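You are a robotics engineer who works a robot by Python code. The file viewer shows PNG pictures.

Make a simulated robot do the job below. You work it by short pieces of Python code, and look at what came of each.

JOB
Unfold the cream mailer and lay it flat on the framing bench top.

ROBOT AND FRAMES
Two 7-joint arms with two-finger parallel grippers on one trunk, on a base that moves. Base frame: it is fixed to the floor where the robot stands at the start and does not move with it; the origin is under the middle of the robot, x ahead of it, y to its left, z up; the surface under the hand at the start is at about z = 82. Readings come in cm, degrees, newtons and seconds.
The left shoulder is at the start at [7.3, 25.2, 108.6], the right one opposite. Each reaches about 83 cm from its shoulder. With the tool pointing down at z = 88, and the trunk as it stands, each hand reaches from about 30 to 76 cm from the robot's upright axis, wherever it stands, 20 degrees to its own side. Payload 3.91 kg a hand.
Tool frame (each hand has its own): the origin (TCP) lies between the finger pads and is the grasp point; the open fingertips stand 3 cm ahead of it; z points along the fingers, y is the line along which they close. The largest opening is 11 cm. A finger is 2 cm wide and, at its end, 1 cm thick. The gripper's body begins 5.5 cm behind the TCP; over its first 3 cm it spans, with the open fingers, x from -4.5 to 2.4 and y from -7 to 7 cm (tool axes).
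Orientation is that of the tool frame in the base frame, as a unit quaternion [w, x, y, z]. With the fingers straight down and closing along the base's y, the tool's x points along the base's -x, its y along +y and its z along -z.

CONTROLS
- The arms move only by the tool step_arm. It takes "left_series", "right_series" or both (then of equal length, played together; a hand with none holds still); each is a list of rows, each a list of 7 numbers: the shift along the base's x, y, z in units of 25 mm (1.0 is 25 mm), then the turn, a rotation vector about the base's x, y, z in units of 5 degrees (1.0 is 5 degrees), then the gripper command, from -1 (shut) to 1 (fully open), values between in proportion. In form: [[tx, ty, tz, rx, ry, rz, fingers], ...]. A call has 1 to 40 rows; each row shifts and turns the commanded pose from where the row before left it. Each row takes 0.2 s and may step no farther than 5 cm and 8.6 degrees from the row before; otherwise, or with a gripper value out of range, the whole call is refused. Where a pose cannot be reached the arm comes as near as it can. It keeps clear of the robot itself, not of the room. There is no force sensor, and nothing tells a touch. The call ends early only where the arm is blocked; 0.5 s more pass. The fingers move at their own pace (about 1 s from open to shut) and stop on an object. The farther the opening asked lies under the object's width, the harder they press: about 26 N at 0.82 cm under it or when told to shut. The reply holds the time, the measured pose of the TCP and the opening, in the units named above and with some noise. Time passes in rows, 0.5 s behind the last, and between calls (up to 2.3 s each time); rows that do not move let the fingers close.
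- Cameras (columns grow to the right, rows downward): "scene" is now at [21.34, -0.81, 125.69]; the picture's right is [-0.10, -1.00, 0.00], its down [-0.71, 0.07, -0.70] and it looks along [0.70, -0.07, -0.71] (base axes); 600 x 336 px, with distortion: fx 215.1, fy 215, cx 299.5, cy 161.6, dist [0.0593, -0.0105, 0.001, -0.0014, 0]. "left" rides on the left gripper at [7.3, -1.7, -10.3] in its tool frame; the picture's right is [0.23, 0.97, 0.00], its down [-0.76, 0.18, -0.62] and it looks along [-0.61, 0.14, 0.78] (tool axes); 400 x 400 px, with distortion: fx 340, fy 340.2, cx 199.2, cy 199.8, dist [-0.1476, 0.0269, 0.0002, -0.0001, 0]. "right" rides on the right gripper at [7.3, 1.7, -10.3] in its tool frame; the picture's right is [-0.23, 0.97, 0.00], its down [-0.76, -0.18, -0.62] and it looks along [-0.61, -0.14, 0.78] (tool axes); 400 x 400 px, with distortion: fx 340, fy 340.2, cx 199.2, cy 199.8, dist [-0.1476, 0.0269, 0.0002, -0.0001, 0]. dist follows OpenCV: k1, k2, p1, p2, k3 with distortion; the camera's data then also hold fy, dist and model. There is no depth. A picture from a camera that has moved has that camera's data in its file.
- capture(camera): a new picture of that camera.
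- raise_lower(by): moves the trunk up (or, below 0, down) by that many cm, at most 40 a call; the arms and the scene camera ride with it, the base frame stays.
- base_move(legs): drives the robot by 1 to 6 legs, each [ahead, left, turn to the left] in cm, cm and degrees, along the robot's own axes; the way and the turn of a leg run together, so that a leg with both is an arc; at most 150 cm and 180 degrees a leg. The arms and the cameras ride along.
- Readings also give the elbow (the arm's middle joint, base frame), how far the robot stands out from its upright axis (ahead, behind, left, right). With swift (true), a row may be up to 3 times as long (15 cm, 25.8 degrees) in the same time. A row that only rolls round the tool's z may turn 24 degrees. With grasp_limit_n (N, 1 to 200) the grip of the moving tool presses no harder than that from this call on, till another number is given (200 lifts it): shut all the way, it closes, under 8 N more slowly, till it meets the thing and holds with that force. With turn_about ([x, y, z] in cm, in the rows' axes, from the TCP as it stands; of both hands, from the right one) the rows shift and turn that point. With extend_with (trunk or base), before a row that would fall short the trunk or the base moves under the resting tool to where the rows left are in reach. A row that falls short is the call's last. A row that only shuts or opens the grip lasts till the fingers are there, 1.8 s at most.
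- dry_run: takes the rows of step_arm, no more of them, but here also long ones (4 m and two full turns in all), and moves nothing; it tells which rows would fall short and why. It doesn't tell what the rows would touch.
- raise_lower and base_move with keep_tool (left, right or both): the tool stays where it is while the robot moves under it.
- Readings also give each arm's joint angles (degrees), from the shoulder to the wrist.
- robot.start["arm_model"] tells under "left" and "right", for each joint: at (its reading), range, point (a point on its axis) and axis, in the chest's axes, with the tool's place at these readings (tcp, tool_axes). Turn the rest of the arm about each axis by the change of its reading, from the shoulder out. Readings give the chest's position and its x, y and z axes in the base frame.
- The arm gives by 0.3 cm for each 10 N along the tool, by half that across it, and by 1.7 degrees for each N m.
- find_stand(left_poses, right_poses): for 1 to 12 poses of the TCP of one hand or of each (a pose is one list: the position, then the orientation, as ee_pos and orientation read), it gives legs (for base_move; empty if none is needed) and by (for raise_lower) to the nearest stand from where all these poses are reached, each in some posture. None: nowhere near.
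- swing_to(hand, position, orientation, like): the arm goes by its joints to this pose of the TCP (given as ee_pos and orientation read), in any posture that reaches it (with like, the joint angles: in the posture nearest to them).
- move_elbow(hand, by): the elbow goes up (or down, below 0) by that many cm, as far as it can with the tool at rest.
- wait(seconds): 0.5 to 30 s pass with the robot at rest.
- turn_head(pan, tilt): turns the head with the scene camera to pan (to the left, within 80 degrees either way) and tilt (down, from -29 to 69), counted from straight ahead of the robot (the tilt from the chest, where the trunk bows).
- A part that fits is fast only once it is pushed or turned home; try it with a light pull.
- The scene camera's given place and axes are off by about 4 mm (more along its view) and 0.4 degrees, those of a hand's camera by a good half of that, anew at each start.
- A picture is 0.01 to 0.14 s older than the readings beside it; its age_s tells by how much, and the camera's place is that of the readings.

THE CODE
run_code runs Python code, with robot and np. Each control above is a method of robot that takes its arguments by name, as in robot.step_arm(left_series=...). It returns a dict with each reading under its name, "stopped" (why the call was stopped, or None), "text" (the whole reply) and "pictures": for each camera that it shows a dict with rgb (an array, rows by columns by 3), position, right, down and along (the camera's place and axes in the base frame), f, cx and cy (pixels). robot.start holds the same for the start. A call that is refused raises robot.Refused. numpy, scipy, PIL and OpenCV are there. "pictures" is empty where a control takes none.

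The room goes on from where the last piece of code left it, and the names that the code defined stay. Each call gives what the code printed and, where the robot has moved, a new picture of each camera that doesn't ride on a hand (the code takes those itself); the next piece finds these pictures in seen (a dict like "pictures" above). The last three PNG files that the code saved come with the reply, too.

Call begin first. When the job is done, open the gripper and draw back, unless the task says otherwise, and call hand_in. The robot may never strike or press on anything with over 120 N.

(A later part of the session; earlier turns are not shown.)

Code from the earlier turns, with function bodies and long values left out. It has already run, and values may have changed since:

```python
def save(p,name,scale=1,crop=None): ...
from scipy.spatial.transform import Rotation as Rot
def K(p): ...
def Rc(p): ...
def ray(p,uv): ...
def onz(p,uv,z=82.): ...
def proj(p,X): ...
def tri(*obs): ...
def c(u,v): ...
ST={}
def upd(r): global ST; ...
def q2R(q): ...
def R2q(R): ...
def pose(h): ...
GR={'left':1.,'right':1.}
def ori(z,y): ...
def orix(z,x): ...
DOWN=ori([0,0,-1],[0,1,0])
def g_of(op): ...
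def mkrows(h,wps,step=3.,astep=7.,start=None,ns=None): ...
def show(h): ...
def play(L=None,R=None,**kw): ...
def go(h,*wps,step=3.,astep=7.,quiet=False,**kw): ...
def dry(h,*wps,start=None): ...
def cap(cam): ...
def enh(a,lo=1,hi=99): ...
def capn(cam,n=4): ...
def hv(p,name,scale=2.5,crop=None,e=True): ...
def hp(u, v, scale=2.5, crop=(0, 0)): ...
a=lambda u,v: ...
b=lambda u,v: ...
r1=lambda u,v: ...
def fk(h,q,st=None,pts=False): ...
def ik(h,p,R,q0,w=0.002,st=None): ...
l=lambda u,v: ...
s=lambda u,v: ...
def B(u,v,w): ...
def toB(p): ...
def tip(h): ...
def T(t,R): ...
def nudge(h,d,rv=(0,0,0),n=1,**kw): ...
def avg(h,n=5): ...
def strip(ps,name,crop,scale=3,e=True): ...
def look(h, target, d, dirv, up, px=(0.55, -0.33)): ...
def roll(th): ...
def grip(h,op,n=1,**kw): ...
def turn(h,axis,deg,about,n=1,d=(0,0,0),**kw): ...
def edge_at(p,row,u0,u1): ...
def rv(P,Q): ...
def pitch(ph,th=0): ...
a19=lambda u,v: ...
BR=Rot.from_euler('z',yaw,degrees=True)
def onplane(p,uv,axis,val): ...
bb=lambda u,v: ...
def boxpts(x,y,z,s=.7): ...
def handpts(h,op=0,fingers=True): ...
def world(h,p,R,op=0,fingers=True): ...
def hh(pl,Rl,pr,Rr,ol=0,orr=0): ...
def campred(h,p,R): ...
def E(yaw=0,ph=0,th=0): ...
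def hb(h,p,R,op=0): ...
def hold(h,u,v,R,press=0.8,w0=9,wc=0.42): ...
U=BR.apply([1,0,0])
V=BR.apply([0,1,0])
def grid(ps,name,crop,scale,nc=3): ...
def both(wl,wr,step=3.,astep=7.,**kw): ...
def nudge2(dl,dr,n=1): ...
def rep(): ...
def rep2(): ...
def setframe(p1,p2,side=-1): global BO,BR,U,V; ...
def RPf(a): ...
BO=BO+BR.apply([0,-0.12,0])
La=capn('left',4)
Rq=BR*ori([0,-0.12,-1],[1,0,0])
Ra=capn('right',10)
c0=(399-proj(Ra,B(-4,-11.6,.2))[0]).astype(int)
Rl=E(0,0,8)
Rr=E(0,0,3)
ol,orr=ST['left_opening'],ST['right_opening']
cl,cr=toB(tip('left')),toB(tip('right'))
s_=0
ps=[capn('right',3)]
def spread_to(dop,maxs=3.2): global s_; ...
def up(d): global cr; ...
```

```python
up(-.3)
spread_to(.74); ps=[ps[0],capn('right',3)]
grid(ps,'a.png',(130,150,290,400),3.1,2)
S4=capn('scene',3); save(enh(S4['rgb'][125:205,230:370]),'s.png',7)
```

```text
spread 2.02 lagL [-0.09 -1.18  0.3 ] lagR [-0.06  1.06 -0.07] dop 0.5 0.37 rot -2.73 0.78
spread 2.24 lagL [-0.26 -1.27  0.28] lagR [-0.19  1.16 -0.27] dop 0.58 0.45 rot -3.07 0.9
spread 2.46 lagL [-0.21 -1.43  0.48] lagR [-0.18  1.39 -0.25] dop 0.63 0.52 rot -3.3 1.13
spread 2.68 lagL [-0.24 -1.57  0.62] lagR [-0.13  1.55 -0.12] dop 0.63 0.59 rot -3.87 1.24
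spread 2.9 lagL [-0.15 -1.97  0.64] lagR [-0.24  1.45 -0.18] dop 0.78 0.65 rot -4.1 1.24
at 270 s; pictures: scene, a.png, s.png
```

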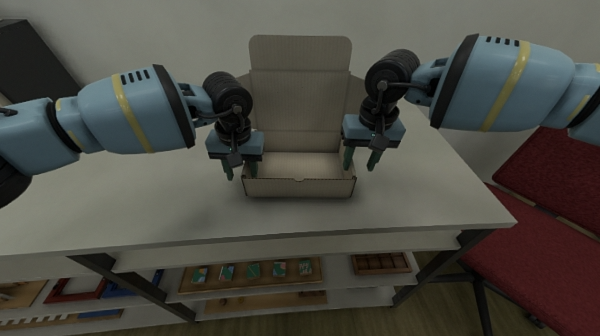

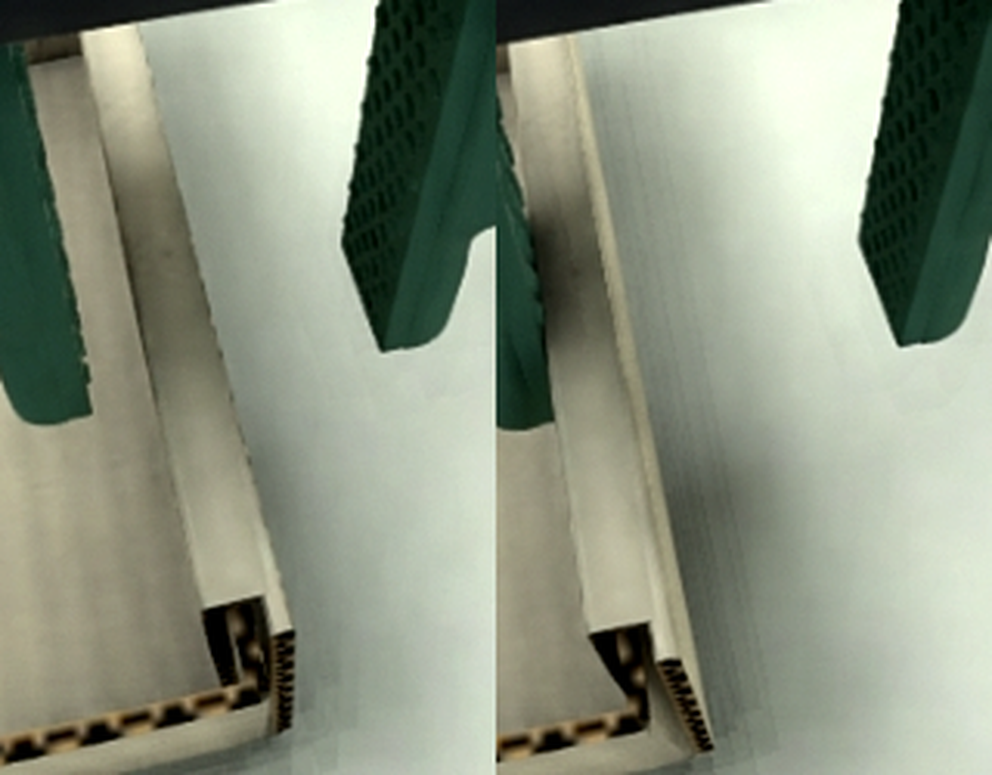

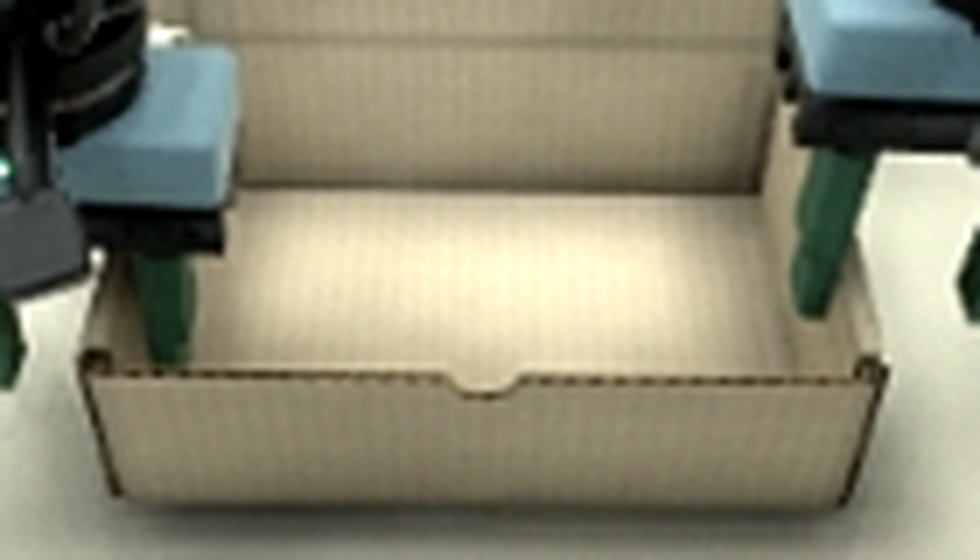

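```python
nudge('right',[0,0,-.7],n=2)
nudge2(-V*2.9,V*2.9,n=10); s_=0; rep()
nudge2([0,0,10],[0,0,6],n=5)
Ra=capn('right',3); La=capn('left',3)
grid([La,Ra],'a.png',(60,130,340,400),2.7,2)
```

```text
spread 0 lagL [-0.14  0.22 -0.15] lagR [ 0.01 -0.16 -0.54] dop 0.06 0.05 rot 0.02 0.09
at 278 s; pictures: scene, a.png
```

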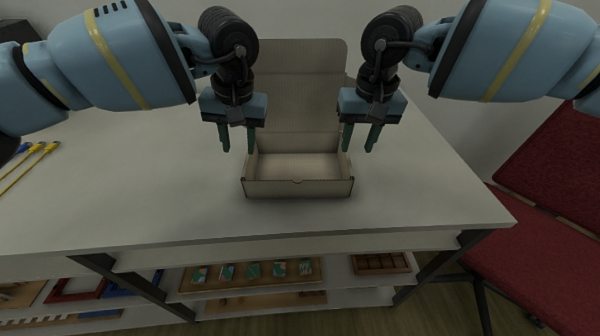

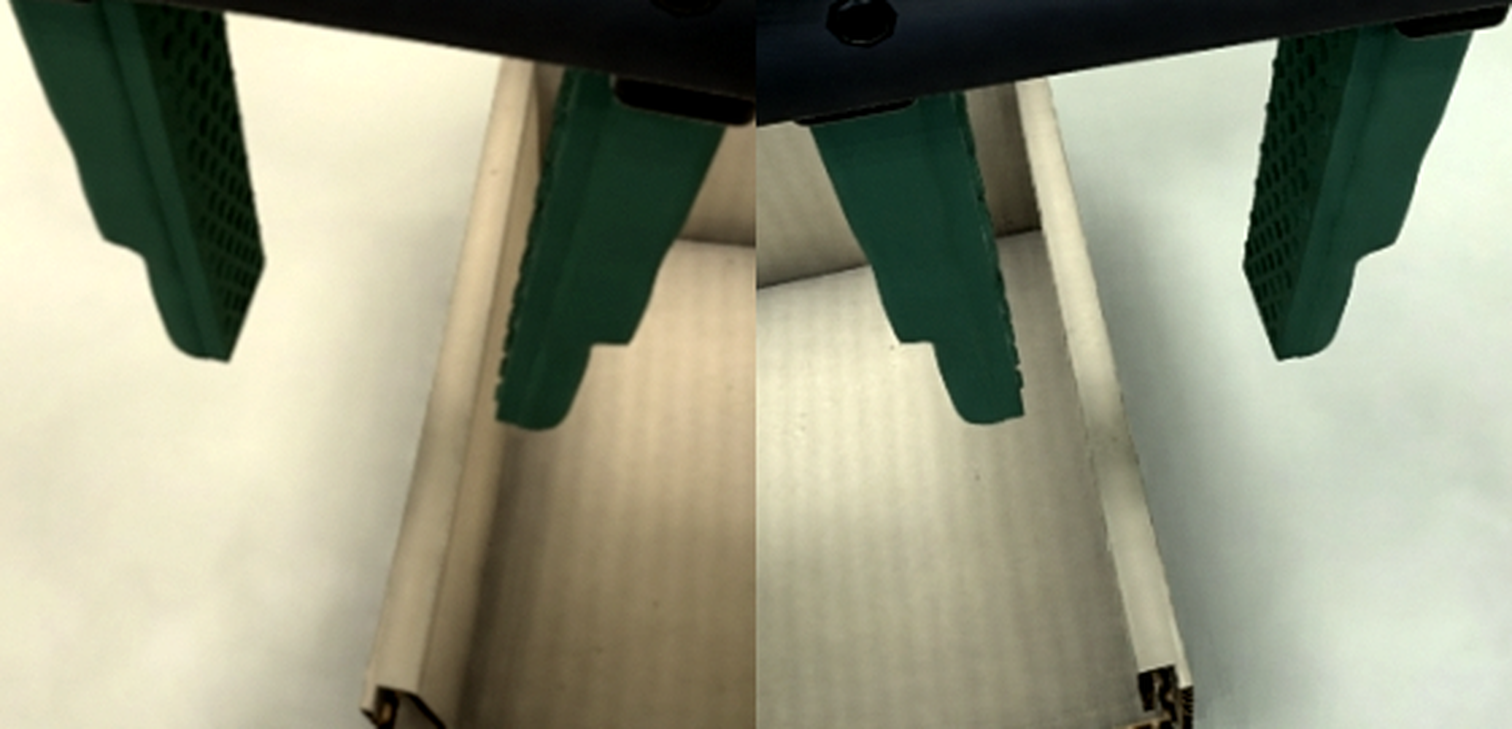

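```python
print(toB(onz(Ra,hp(1190-756,688,2.7,(60,130)),89.42)),toB(onz(Ra,hp(1046-756,80,2.7,(60,130)),89.42)))
for phr,ur,phl,ul in ((45,-4.5,5,3.3),(50,-4.5,5,3.3),(55,-4,5,3.3),(55,-4,0,3.3),(60,-3.5,3,3.3)):
    for th in (-20,0):
        Rr=E(0,phr,th); Rl=E(0,phl,th); pr=T(B(ur,-12.1,6.9),Rr); pl=T(B(ul,-12.1,6.4),Rl)
        qr,er=ik('right',pr,Rr,np.array(ST['right_joint angles'])); ql,el=ik('left',pl,Rl,np.array(ST['left_joint angles']))
        print(phr,ur,phl,ul,th,'hh',hh(pl,Rl,pr,Rr,3,3),'hb',hb('left',pl,Rl,3),hb('right',pr,Rr,3),qr.round(),round(er,2),ql.round(),round(el,2))
```

```text
[ -7.9  -12.55   7.42] [  7.21 -12.57   7.42]
45 -4.5 5 3.3 -20 hh 0.2 hb 1.4 3.3 [ 131.   23. -110.  117. -133.   92.  -90.] 0.0 [ 119.   -9.  -84.   40.  -87.   74. -131.] 0.0
45 -4.5 5 3.3 0 hh 0.3 hb 1.4 5.2 [ 123.   35. -100.  122. -139.   82.  -87.] 0.0 [ 122.  -22.  -90.   24.  -93.   84. -134.] 1.54
50 -4.5 5 3.3 -20 hh 1.1 hb 1.4 3.3 [ 129.   24. -111.  119. -140.   93.  -89.] 0.0 [ 119.   -9.  -84.   40.  -87.   74. -131.] 0.0
50 -4.5 5 3.3 0 hh 1.1 hb 1.4 5.0 [ 121.   35. -100.  124. -146.   83.  -84.] 0.0 [ 122.  -22.  -90.   24.  -93.   84. -134.] 1.54
55 -4 5 3.3 -20 hh 1.6 hb 1.4 2.9 [ 128.   24. -112.  120. -147.   94.  -87.] 0.0 [ 119.   -9.  -84.   40.  -87.   74. -131.] 0.0
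55 -4 5 3.3 0 hh 1.6 hb 1.4 4.4 [ 119.   35. -102.  125. -154.   84.  -82.] 0.0 [ 122.  -22.  -90.   24.  -93.   84. -134.] 1.54
55 -4 0 3.3 -20 hh 2.9 hb 0.3 2.9 [ 128.   24. -112.  120. -147.   94.  -87.] 0.0 [ 120.  -16.  -83.   24.  -82.   79. -141.] 0.01
55 -4 0 3.3 0 hh 2.9 hb 0.3 4.4 [ 119.   35. -102.  125. -154.   84.  -82.] 0.0 [ 122.  -22.  -90.   22.  -89.   85. -136.] 2.53
60 -3.5 3 3.3 -20 hh 2.7 hb 1.1 2.5 [ 126.   25. -114.  121. -154.   94.  -86.] 0.0 [ 119.  -11.  -83.   35.  -85.   76. -135.] 0.0
60 -3.5 3 3.3 0 hh 2.7 hb 1.1 3.8 [ 117.   35. -103.  125. -161.   85.  -80.] 0.0 [ 122.  -22.  -90.   23.  -91.   84. -135.] 1.93
at 278 s; pictures: none, as the robot has not moved
```

```python
BO=BO+BR.apply([0.05,-0.12,0]); BO0,BR0=BO.copy(),BR
for cx,cy,yw in ((61,11,0),(60,8,20),(59,9,30)):
    BO=np.array([cx,cy,82.]); BR=Rot.from_euler('z',yw,degrees=True)
    for th in (-22,0):
        Rr=E(0,58,th); Rl=E(0,3,th); pr=T(B(-3.7,-12.1,6.9),Rr); pl=T(B(3.3,-12.1,6.4),Rl)
        qr,er=ik('right',pr,Rr,np.array(ST['right_joint angles'])); ql,el=ik('left',pl,Rl,np.array(ST['left_joint angles']))
        print(cx,cy,yw,th,qr.round(),round(er,2),ql.round(),round(el,2),fk('right',qr,pts=True)[5],fk('left',ql,pts=True)[5])
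BO,BR=BO0.copy(),BR0
```

```text
61 11 0 -22 [ 130.    4. -114.  106. -141.   96.  -82.] 0.0 [ 117.   10.  -82.   59.  -85.   76. -132.] 0.0 [38.64  3.26 99.72] [ 63.16   7.12 108.78]
61 11 0 0 [ 122.   15. -105.  113. -152.   90.  -73.] 0.0 [ 123.   -4.  -91.   44.  -90.   89. -132.] 0.0 [ 38.64  -1.11 100.56] [ 63.15  -1.11 110.37]
60 8 20 -22 [ 123.   24. -109.  114. -158.   76. -103.] 0.0 [ 118.    7.  -84.   55.  -90.   72. -112.] 0.0 [41.64 -6.92 99.72] [ 63.35   5.09 108.78]
60 8 20 0 [ 113.   33.  -95.  116. -157.   64. -100.] 0.0 [ 123.  -20.  -92.   11.  -89.   88. -129.] 0.51 [ 43.13 -11.02 100.57] [ 65.48  -2.32 110.34]
59 9 30 -22 [ 119.   28. -104.  112. -160.   65. -114.] 0.0 [ 118.   10.  -85.   60.  -93.   71. -100.] 0.0 [43.51 -8.88 99.72] [ 62.81   6.72 108.78]
59 9 30 0 [ 110.   35.  -91.  111. -153.   52. -113.] 0.0 [ 123.  -18.  -92.   11.  -90.   89. -121.] 0.36 [ 45.69 -12.66 100.57] [ 66.43  -0.2  110.35]
at 278 s; pictures: none, as the robot has not moved
```

```python
go('left',(T(B(-4,16,14),E()),E(),4),([54,34,106],DOWN,4),quiet=True)
Rr=E(0,58,-22)
go('right',(T(B(-5,-12,13),E()),E(),3),(T(B(-6,-11,11),Rr),Rr,3),(T(B(-3.7,-12.1,6.9),Rr),Rr,3),step=2)
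grip('right',1.8); grip('right',0); print(ST['right_opening'])
nudge('right',V*11,n=8); BO=BO+V*11; print(toB(tip('right')))
Ra=capn('right',3); hv(Ra,'a.png',3,(0,120,400,400))
```

```text
right p [ 54.89 -10.89  90.53] z [ 0.85 -0.19 -0.5 ] y [-0.01  0.93 -0.37] open 3.06 j [137.6, 18.7, -123.6, 120.3, -144.5, 89.0, -78.6] elb [38.83, -33.6, 116.22]
1.35
[ -3.86 -11.99   6.95]
at 286 s; pictures: scene, a.png
```

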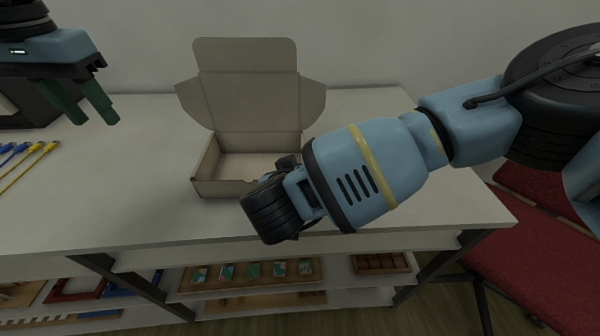

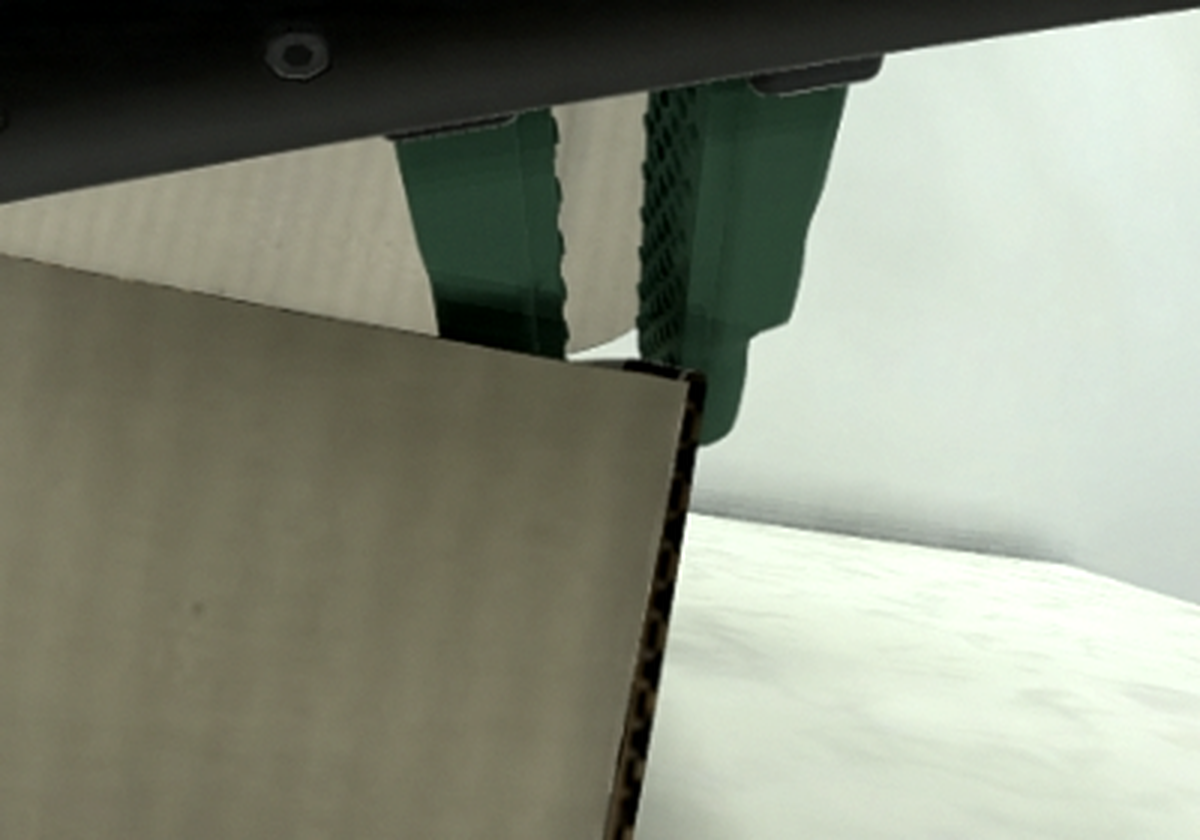

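```python
Rl=E(0,3,-22)
go('left',(T(B(0,6,16),Rl),Rl,3),(T(B(3.3,-7,13),Rl),Rl,3),(T(B(3.3,-10.9,9.6),Rl),Rl,3),step=2.5)
La=capn('left',3); hv(La,'a.png',3,(0,120,400,400))
print((399-proj(La,[B(-4,-12.4,7.42),B(0,-12.4,7.42),B(7,-12.4,7.42)]))*3-np.array([0,120])*3)
```

```text
left p [64.23  1.71 94.51] z [ 0.05 -0.37 -0.93] y [-0.01  0.93 -0.37] open 3.07 j [122.2, 12.7, -86.4, 60.7, -78.2, 76.0, -131.7] elb [40.54, 29.6, 110.04]
[[505.39 974.99]
 [579.29 687.58]
 [669.27 323.76]]
at 290 s; pictures: scene, a.png
```

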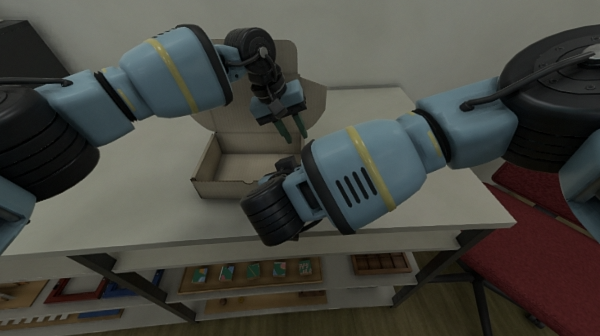

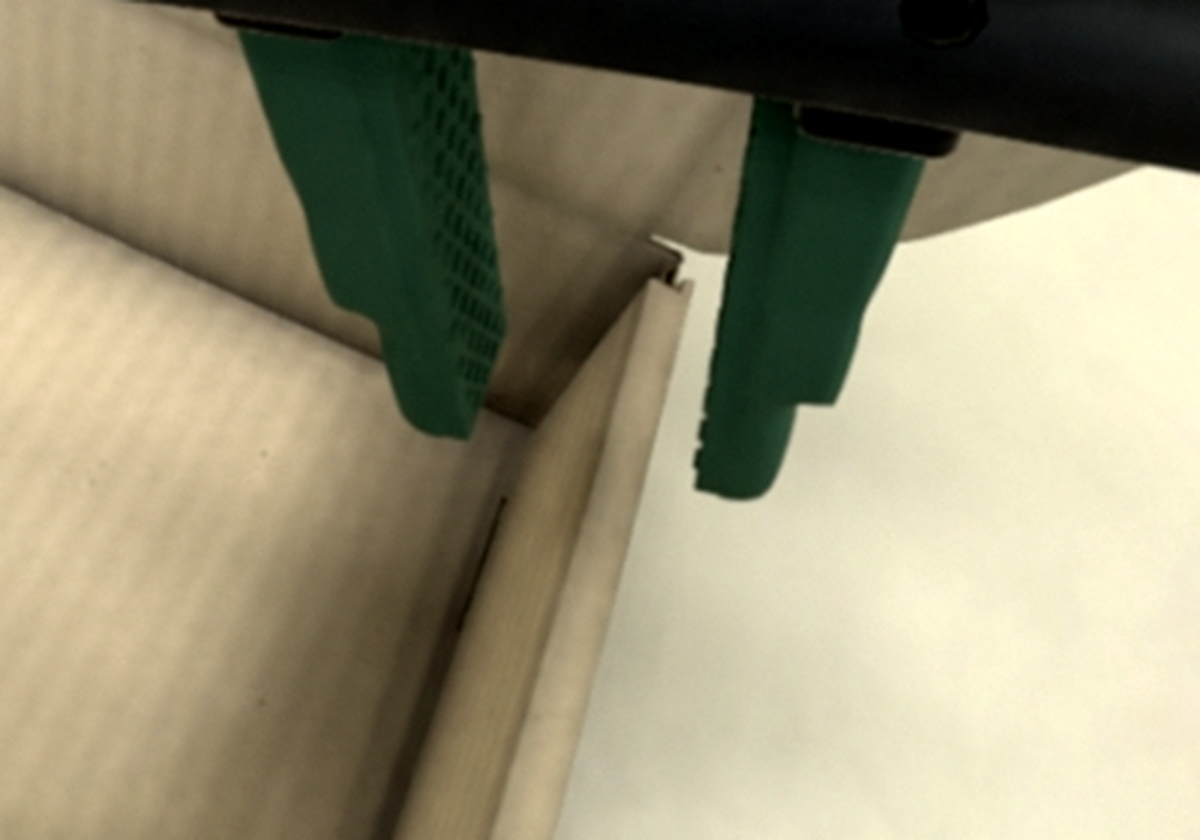

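```python
go('left',(T(B(3.3,-12.2,6.3),Rl),Rl,3),step=1.2)
grip('left',1.8); grip('left',0); print(ST['left_opening'],ST['right_opening'],toB(tip('left')),toB(tip('right')))
def turn2(axis,deg,about,n=1,d=(0,0,0)):
    f=lambda h:[[*(np.array(d,float)/n/2.5).tolist(),*(np.array(axis)*deg/n/5).tolist(),GR[h]]]*n
    return play(f('left'),f('right'),turn_about=(np.array(about)-pose('right')[0]).tolist())
pr_=[capn('right',3)]; pl_=[capn('left',3)]
for i in range(4):
    turn2(U,5,B(0,-12.4,7.35),n=2); print(ST['left_opening'],ST['right_opening'],toB(tip('left')),toB(tip('right')))
    pr_.append(capn('right',3)); pl_.append(capn('left',3))
grid(pr_,'a.png',(180,205,260,285),3.8,5)
grid(pl_,'b.png',(130,200,250,400),2.5,5)
```

```text
left p [64.01  0.58 91.03] z [ 0.05 -0.38 -0.92] y [-0.01  0.93 -0.38] open 3.07 j [119.0, 11.3, -87.2, 59.9, -79.7, 72.8, -132.4] elb [40.47, 28.91, 108.18]
1.27 1.27 [  3.22 -12.29   6.26] [ -3.78 -12.09   7.09]
1.17 1.11 [  3.14 -12.13   6.37] [ -3.94 -11.95   7.09]
0.99 0.97 [  3.1  -12.02   6.29] [ -3.72 -11.76   7.29]
0.89 0.86 [  3.08 -11.97   6.33] [ -3.9  -11.95   7.19]
0.79 0.77 [  3.16 -11.87   6.39] [ -3.74 -11.95   7.17]
at 296 s; pictures: scene, a.png, b.png
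```

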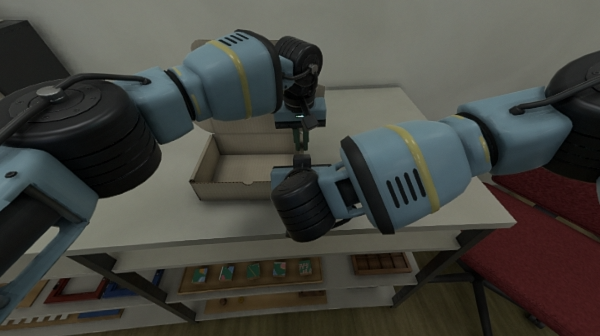

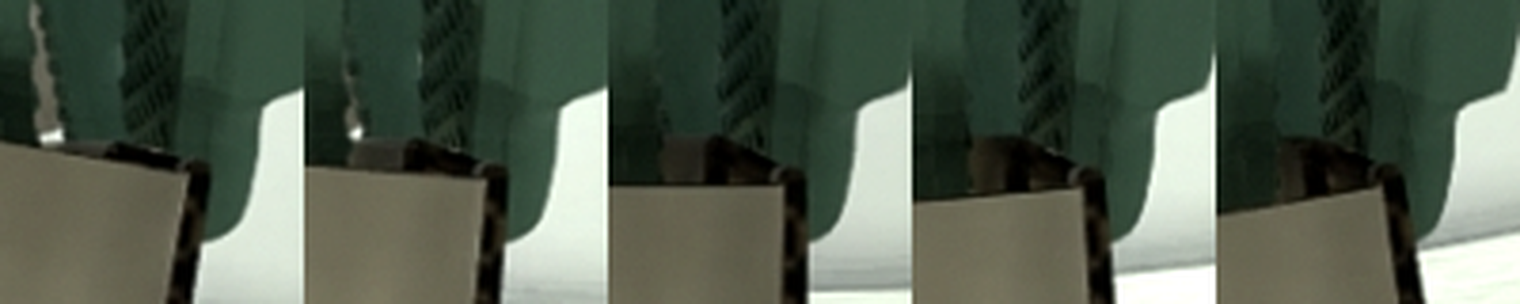

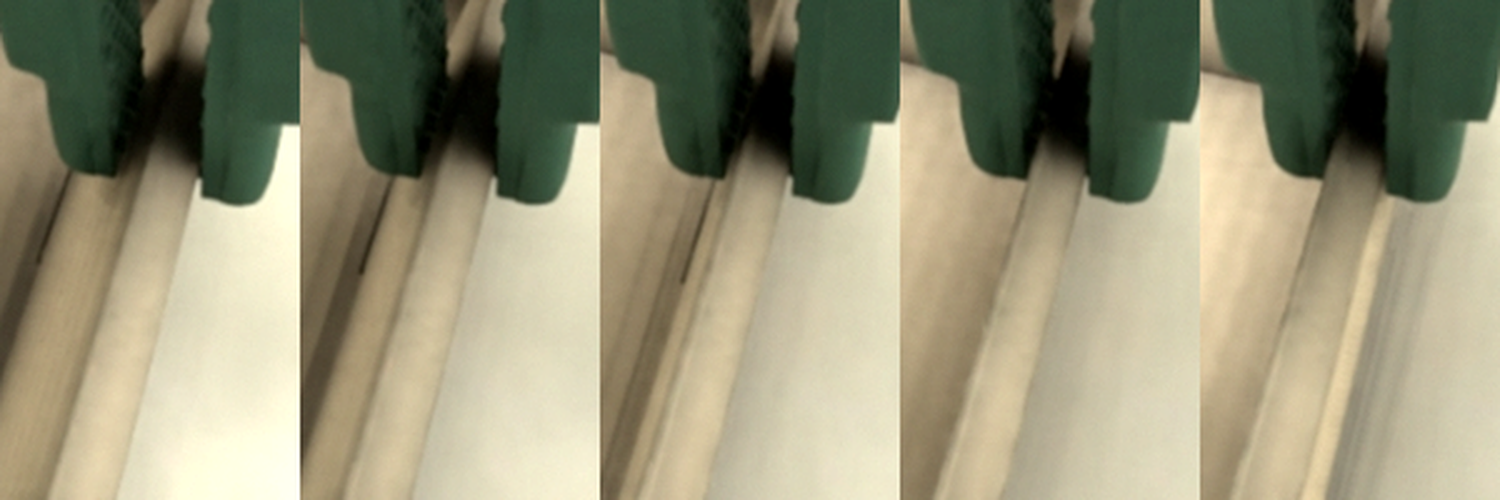

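```python
pr_=[];pl_=[]
turn2(U,5,B(0,-12.4,7.2),n=2); print(ST['left_opening'],ST['right_opening'],toB(tip('left')),toB(tip('right')))
pr_.append(capn('right',3)); pl_.append(capn('left',3))
def grip2(ol,orr,n=1): return play([[0,0,0,0,0,0,g_of(ol)]]*n,[[0,0,0,0,0,0,g_of(orr)]]*n)
grip2(1.6,1.6,2); pr_.append(capn('right',3)); pl_.append(capn('left',3))
grip2(4,4,2); pr_.append(capn('right',3)); pl_.append(capn('left',3))
grid(pr_,'a.png',(160,195,280,295),4,3)
grid(pl_,'b.png',(100,170,260,400),3,3)
```

```text
0.78 0.76 [  3.17 -11.9    6.54] [ -3.76 -11.91   7.3 ]
at 298 s; pictures: scene, a.png, b.png
```

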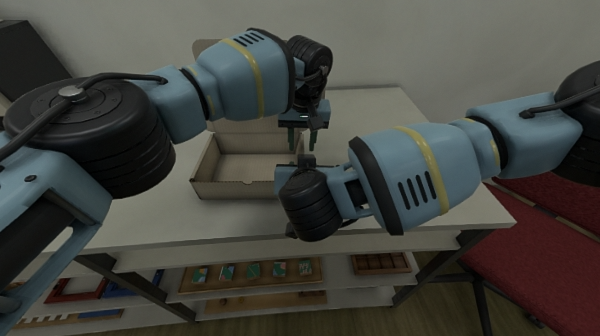

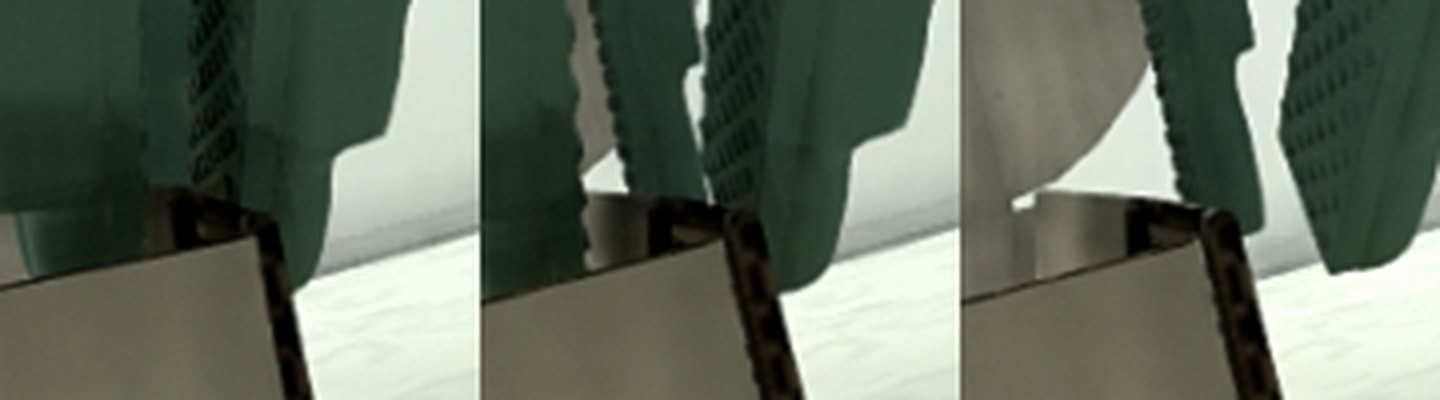

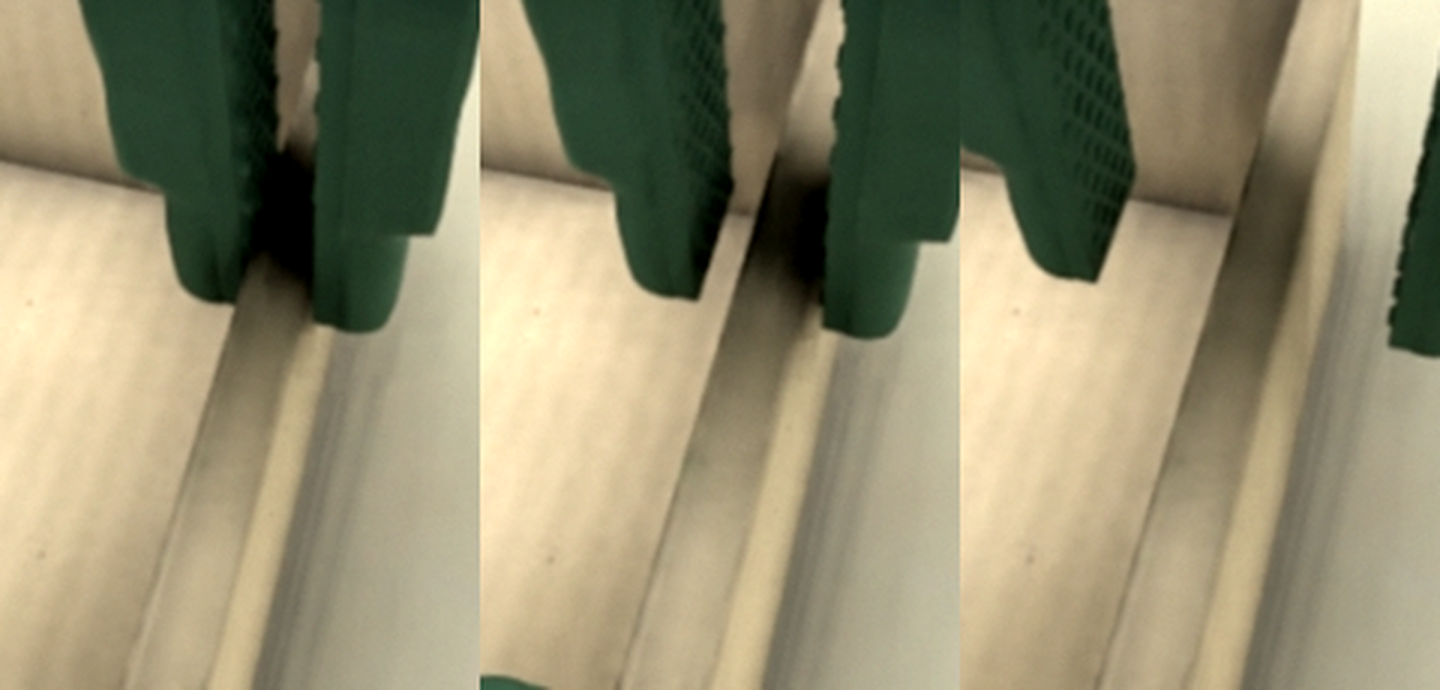

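```python
nudge2([0,0,3.5],[-1,0,3.5],n=2)
nudge('right',[-3,-16,6],n=6)
Rl=E(0,5,-35)
go('left',(T(B(-1,-9,10),Rl),Rl,9))
La=capn('left',4); hv(La,'a.png',3,(0,120,400,400))
S4=capn('scene',3); save(enh(S4['rgb'][115:215,180:330]),'s.png',7)
```

```text
left p [59.76  4.43 94.36] z [ 0.1  -0.57 -0.82] y [-0.01  0.82 -0.57] open 9.04 j [115.8, 28.7, -81.2, 84.4, -79.1, 64.2, -125.4] elb [37.72, 38.35, 106.97]
at 303 s; pictures: scene, a.png, s.png
```

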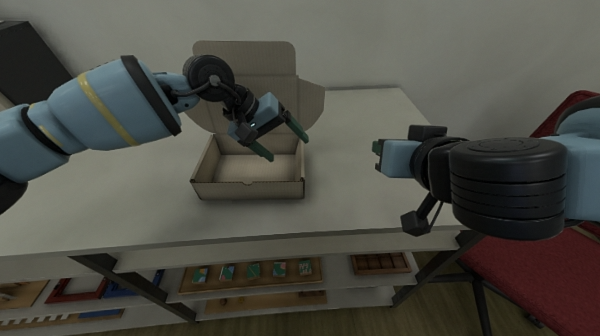

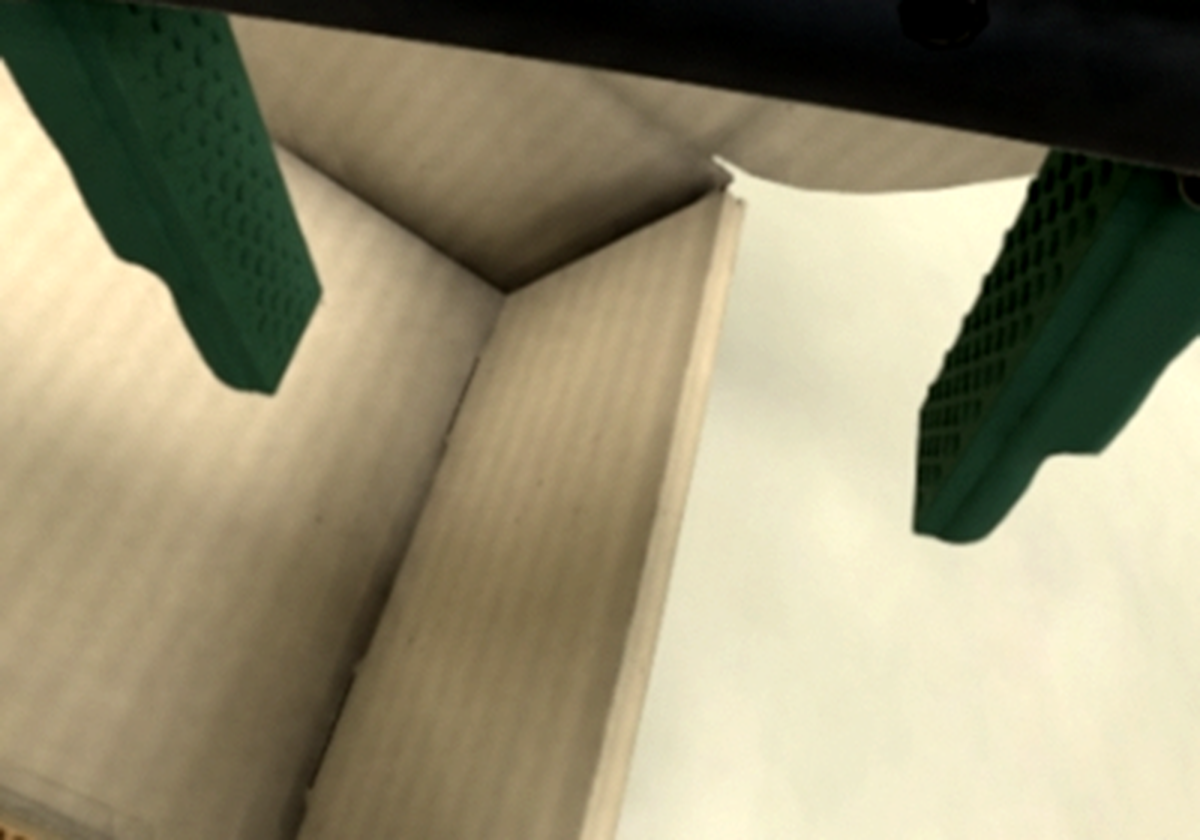

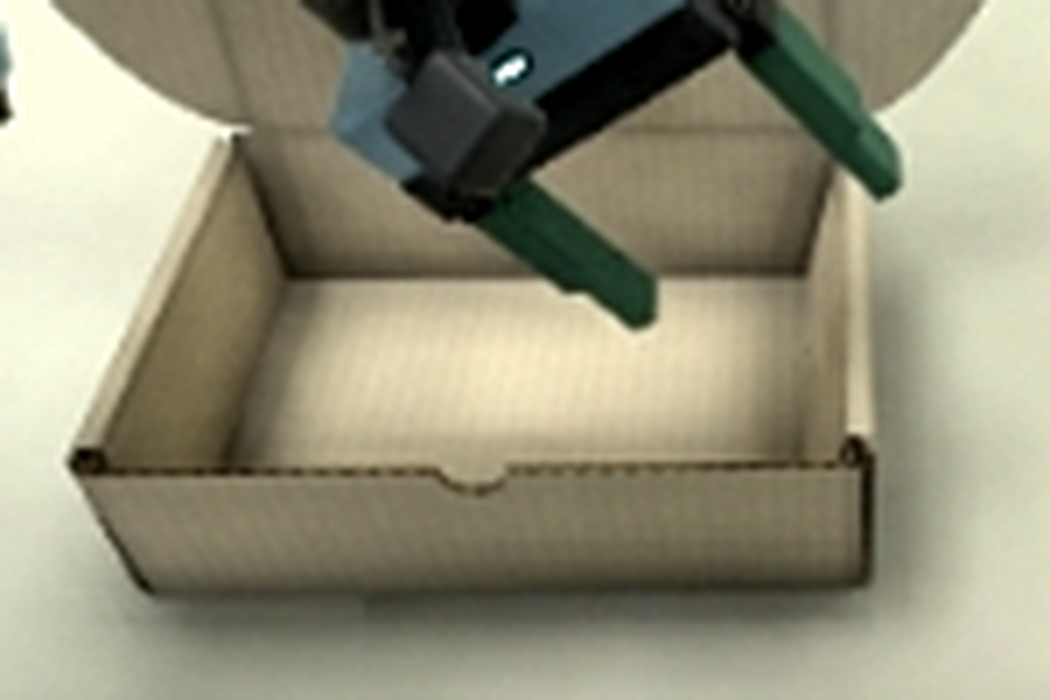

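```python
print(toB(onz(La,l(745,203),89.35)),toB(onz(La,l(618,838),89.35)),toB(onz(La,l(505,293),82.25)))
BO=BO+BR.apply([0,0.1,0])
Rl=E(0,0,-5); Rr=E(0,0,5)
go('left',(T(B(-2,4,14),E()),E(),4),(T(B(-2,12.6,10.5),Rl),Rl,4),quiet=True)
go('right',(T(B(-6,-18,14),E()),E(),4),(T(B(-2,-12.0,10.5),Rr),Rr,3),quiet=True)
Ra=capn('right',3); La=capn('left',3)
grid([La,Ra],'a.png',(60,130,340,400),2.7,2)
print((399-proj(La,[B(-5,12.4,7.42),B(0,12.4,7.42)]))*2.7-np.array([60,130])*2.7,(399-proj(Ra,[B(-5,-12.4,7.42),B(0,-12.4,7.42)]))*2.7-np.array([60-280,130])*2.7)
```

```text
[  8.3  -12.57   7.35] [ -5.92 -12.62   7.35] [  7.79 -10.16   0.25]
[[334.61 556.14]
 [395.51 317.4 ]] [[1201.72  562.87]
 [1137.57  321.46]]
at 308 s; pictures: scene, a.png
```

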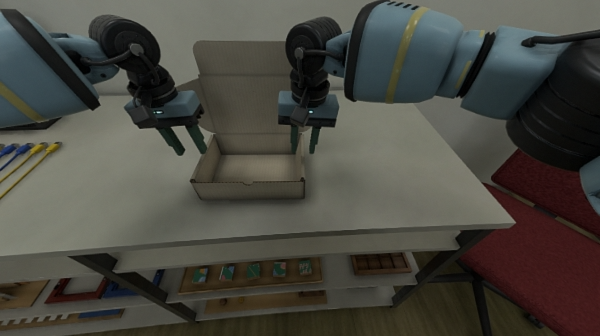

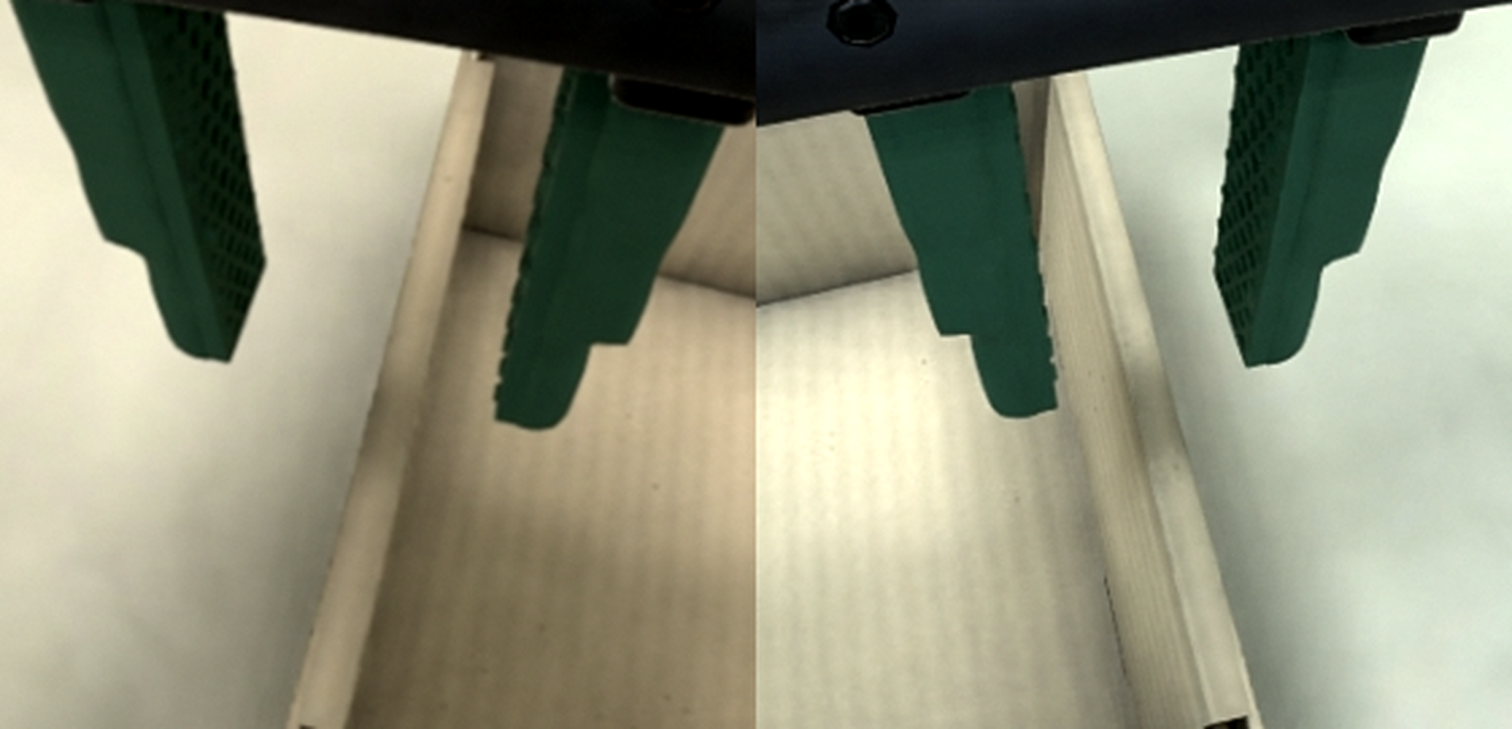

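```python
go('right',(T(B(-4,-16,15),E()),E(),3),([50,-36,106],DOWN,3),quiet=True)
Rl=E(0,10,0)
go('left',(T(B(-2,12.0,10),Rl),Rl,3),(T(B(-2,12.0,5.6),Rl),Rl,3),step=2)
grip('left',1.5); grip('left',0); print(ST['left_opening'])
nudge('left',-V*22.6,n=14); BO=BO-V*22.6
grip('left',3); nudge('left',[0,0,5],n=3)
La=capn('left',3); hv(La,'a.png',3,(0,120,400,400))
print((399-proj(La,[B(-7.95,12.4,7.42),B(0,12.4,7.42),B(7.95,12.4,7.42)]))*3-np.array([0,120])*3)
```

```text
left p [58.22 23.59 90.42] z [ 0.17  0.01 -0.99] y [-0.01  1.    0.01] open 3.02 j [123.8, 43.1, -94.6, 95.2, -96.0, 81.7, -126.8] elb [33.57, 45.78, 110.24]
0.85
[[452.6  876.21]
 [589.97 422.77]
 [666.69 165.06]]
at 319 s; pictures: scene, a.png
```

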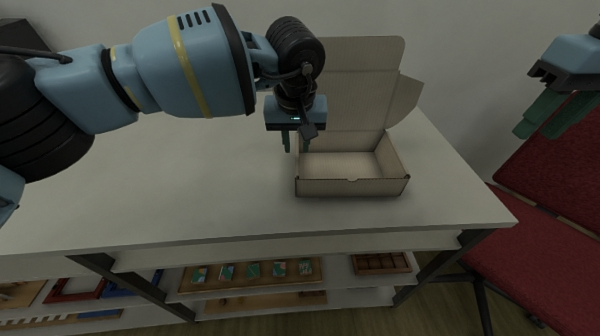

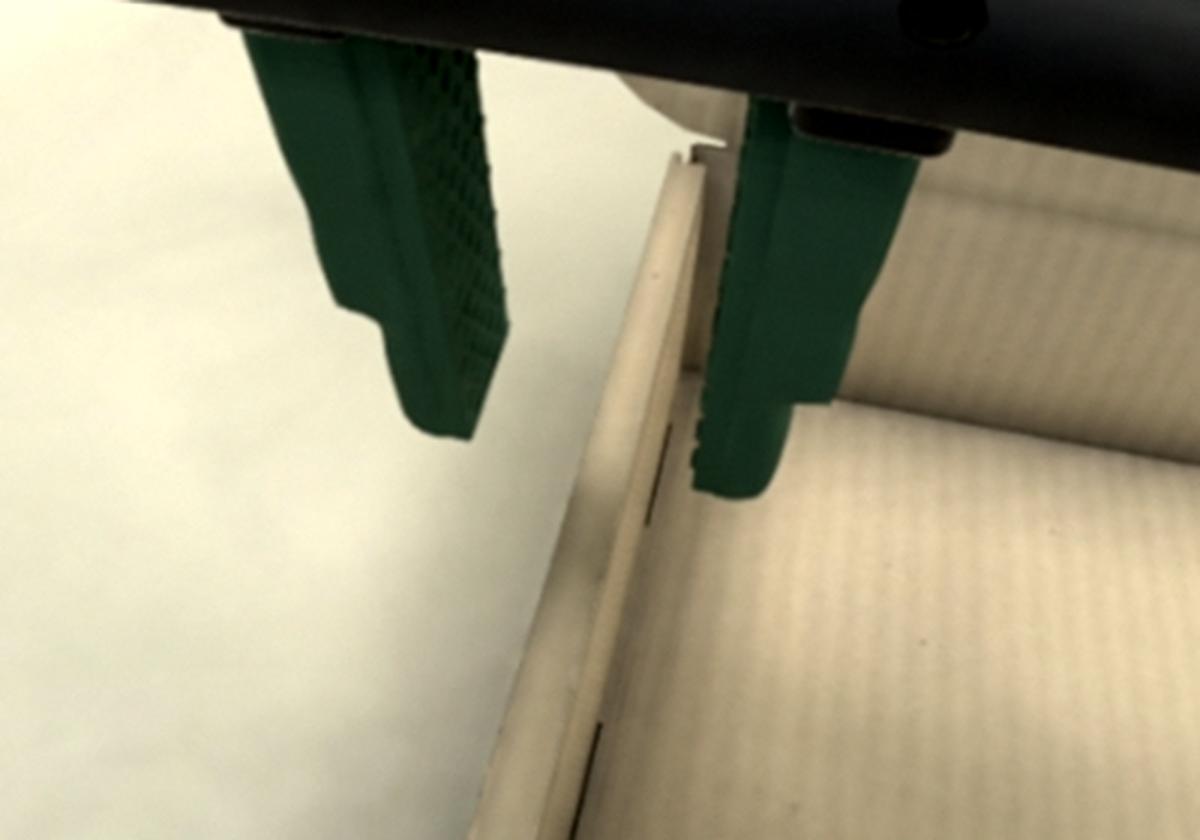

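```python
p1,p2=onz(La,l(675,153),89.42),onz(La,l(468,838),89.42); print(toB(p1),toB(p2))
yaw=np.degrees(np.arctan2(p1[1]-p2[1],p1[0]-p2[0])); BR=Rot.from_euler('z',yaw,degrees=True); BO=np.array([p1[0],p1[1],82])+BR.apply([-8.0,-12.4,0]); U=BR.apply([1,0,0]); V=BR.apply([0,1,0]); print(yaw,BO)
Rl=E(0,58,22); Rr=E(0,3,22)
dry('left',(T(B(-6,11,11),Rl),Rl,3),(T(B(-3.7,12.1,6.9),Rl),Rl,3))
go('left',(T(B(-6,11,11.5),Rl),Rl,3),(T(B(-3.7,12.1,6.9),Rl),Rl,3),step=2)
go('right',(T(B(0,-6,17),Rr),Rr,3),(T(B(3.3,7,13),Rr),Rr,3),(T(B(3.3,10.9,9.6),Rr),Rr,3),step=2.5)
Ra=capn('right',3); La=capn('left',3)
grid([La,Ra],'a.png',(60,130,340,400),2.7,2)
print((399-proj(Ra,[B(0,12.4,7.42),B(7.95,12.4,7.42)]))*2.7-np.array([60-280,130])*2.7)
```

```text
[ 8.51 12.32  7.42] [-7.41 12.37  7.42]
0.376619254225651 [ 61.57 -11.02  82.  ]
every row is in reach
left p [55.28  0.53 90.36] z [ 0.84  0.21 -0.49] y [-0.01  0.93  0.38] open 2.98 j [133.2, 2.3, -116.9, 105.2, -137.7, 93.2, -80.4] elb [39.97, 23.91, 114.21]
right p [64.64 -1.41 94.36] z [ 0.05  0.37 -0.93] y [0.   0.93 0.37] open 2.98 j [127.1, 11.3, -95.8, 58.3, -69.1, 71.6, -134.8] elb [40.11, -28.77, 111.89]
[[1131.28  596.06]
 [1046.04  234.33]]
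at 325 s; pictures: scene, a.png
```

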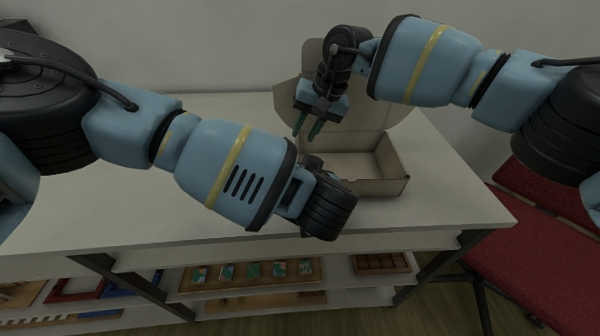

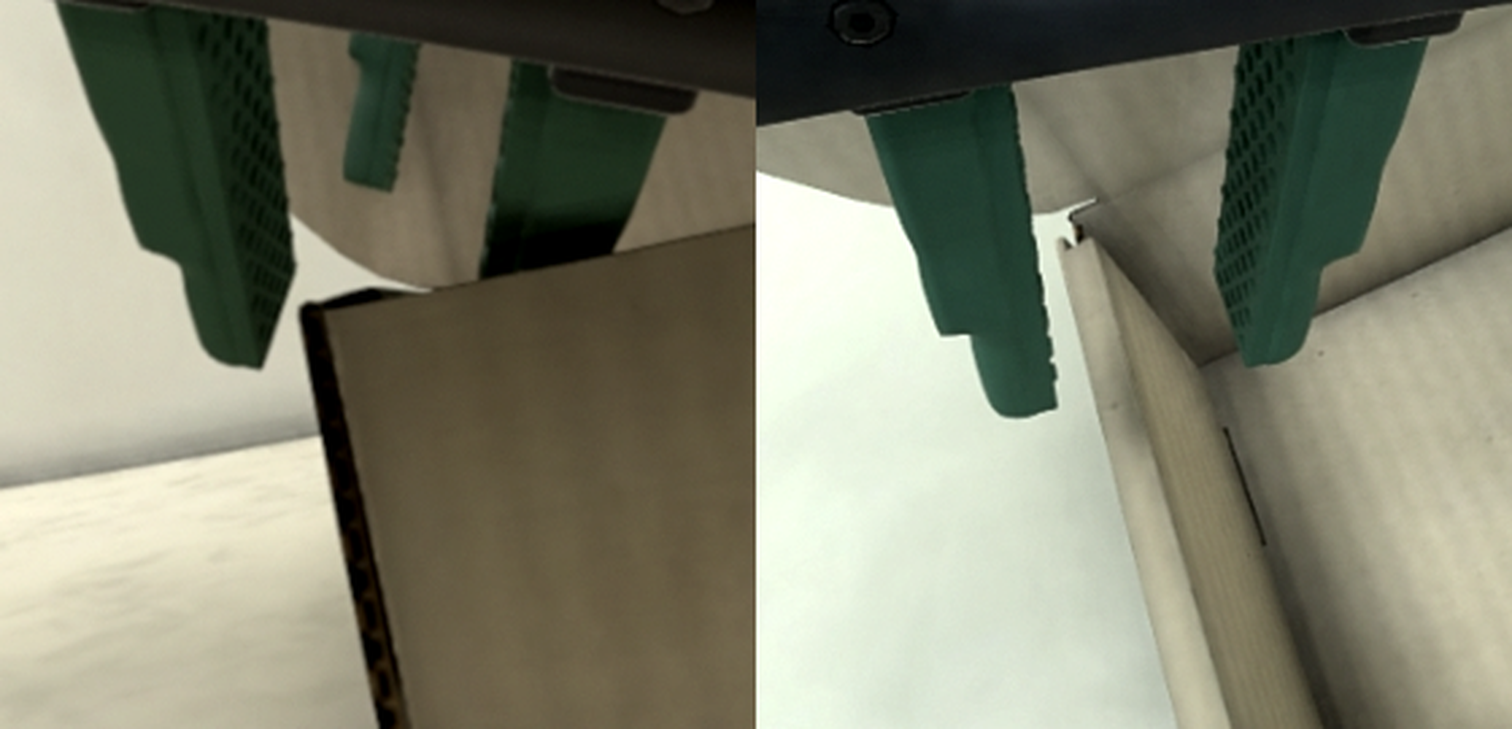

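```python
go('right',(T(B(3.3,12.05,6.3),Rr),Rr,3),step=1.2)
grip2(1.8,1.8); grip2(0,0); print(ST['left_opening'],ST['right_opening'],toB(tip('left')),toB(tip('right')))
pr_=[capn('right',3)]; pl_=[capn('left',3)]
for i in range(5):
    turn2(U,-5,B(0,12.3,7.35),n=2); print(ST['left_opening'],ST['right_opening'],toB(tip('left')),toB(tip('right')))
    pr_.append(capn('right',3)); pl_.append(capn('left',3))
grid(pl_,'a.png',(145,205,225,285),3.1,6)
grid(pr_,'b.png',(150,200,270,400),2.1,6)
```

```text
right p [64.73  0.08 91.03] z [ 0.05  0.37 -0.93] y [-0.    0.93  0.37] open 2.98 j [124.0, 9.2, -96.5, 56.6, -70.6, 69.1, -135.6] elb [40.66, -27.58, 110.15]
1.33 1.2 [-3.84 12.13  6.98] [ 3.19 12.14  6.55]
1.16 1.09 [-3.75 12.15  6.98] [ 3.27 12.12  6.49]
0.99 0.94 [-3.72 12.03  7.06] [ 3.27 12.1   6.69]
0.88 0.88 [-3.71 12.06  7.07] [ 3.21 12.    6.58]
0.77 0.78 [-3.72 12.08  7.01] [ 3.25 11.96  6.75]
0.77 0.77 [-3.73 12.15  7.08] [ 3.2  11.93  6.69]
at 331 s; pictures: scene, a.png, b.png
```

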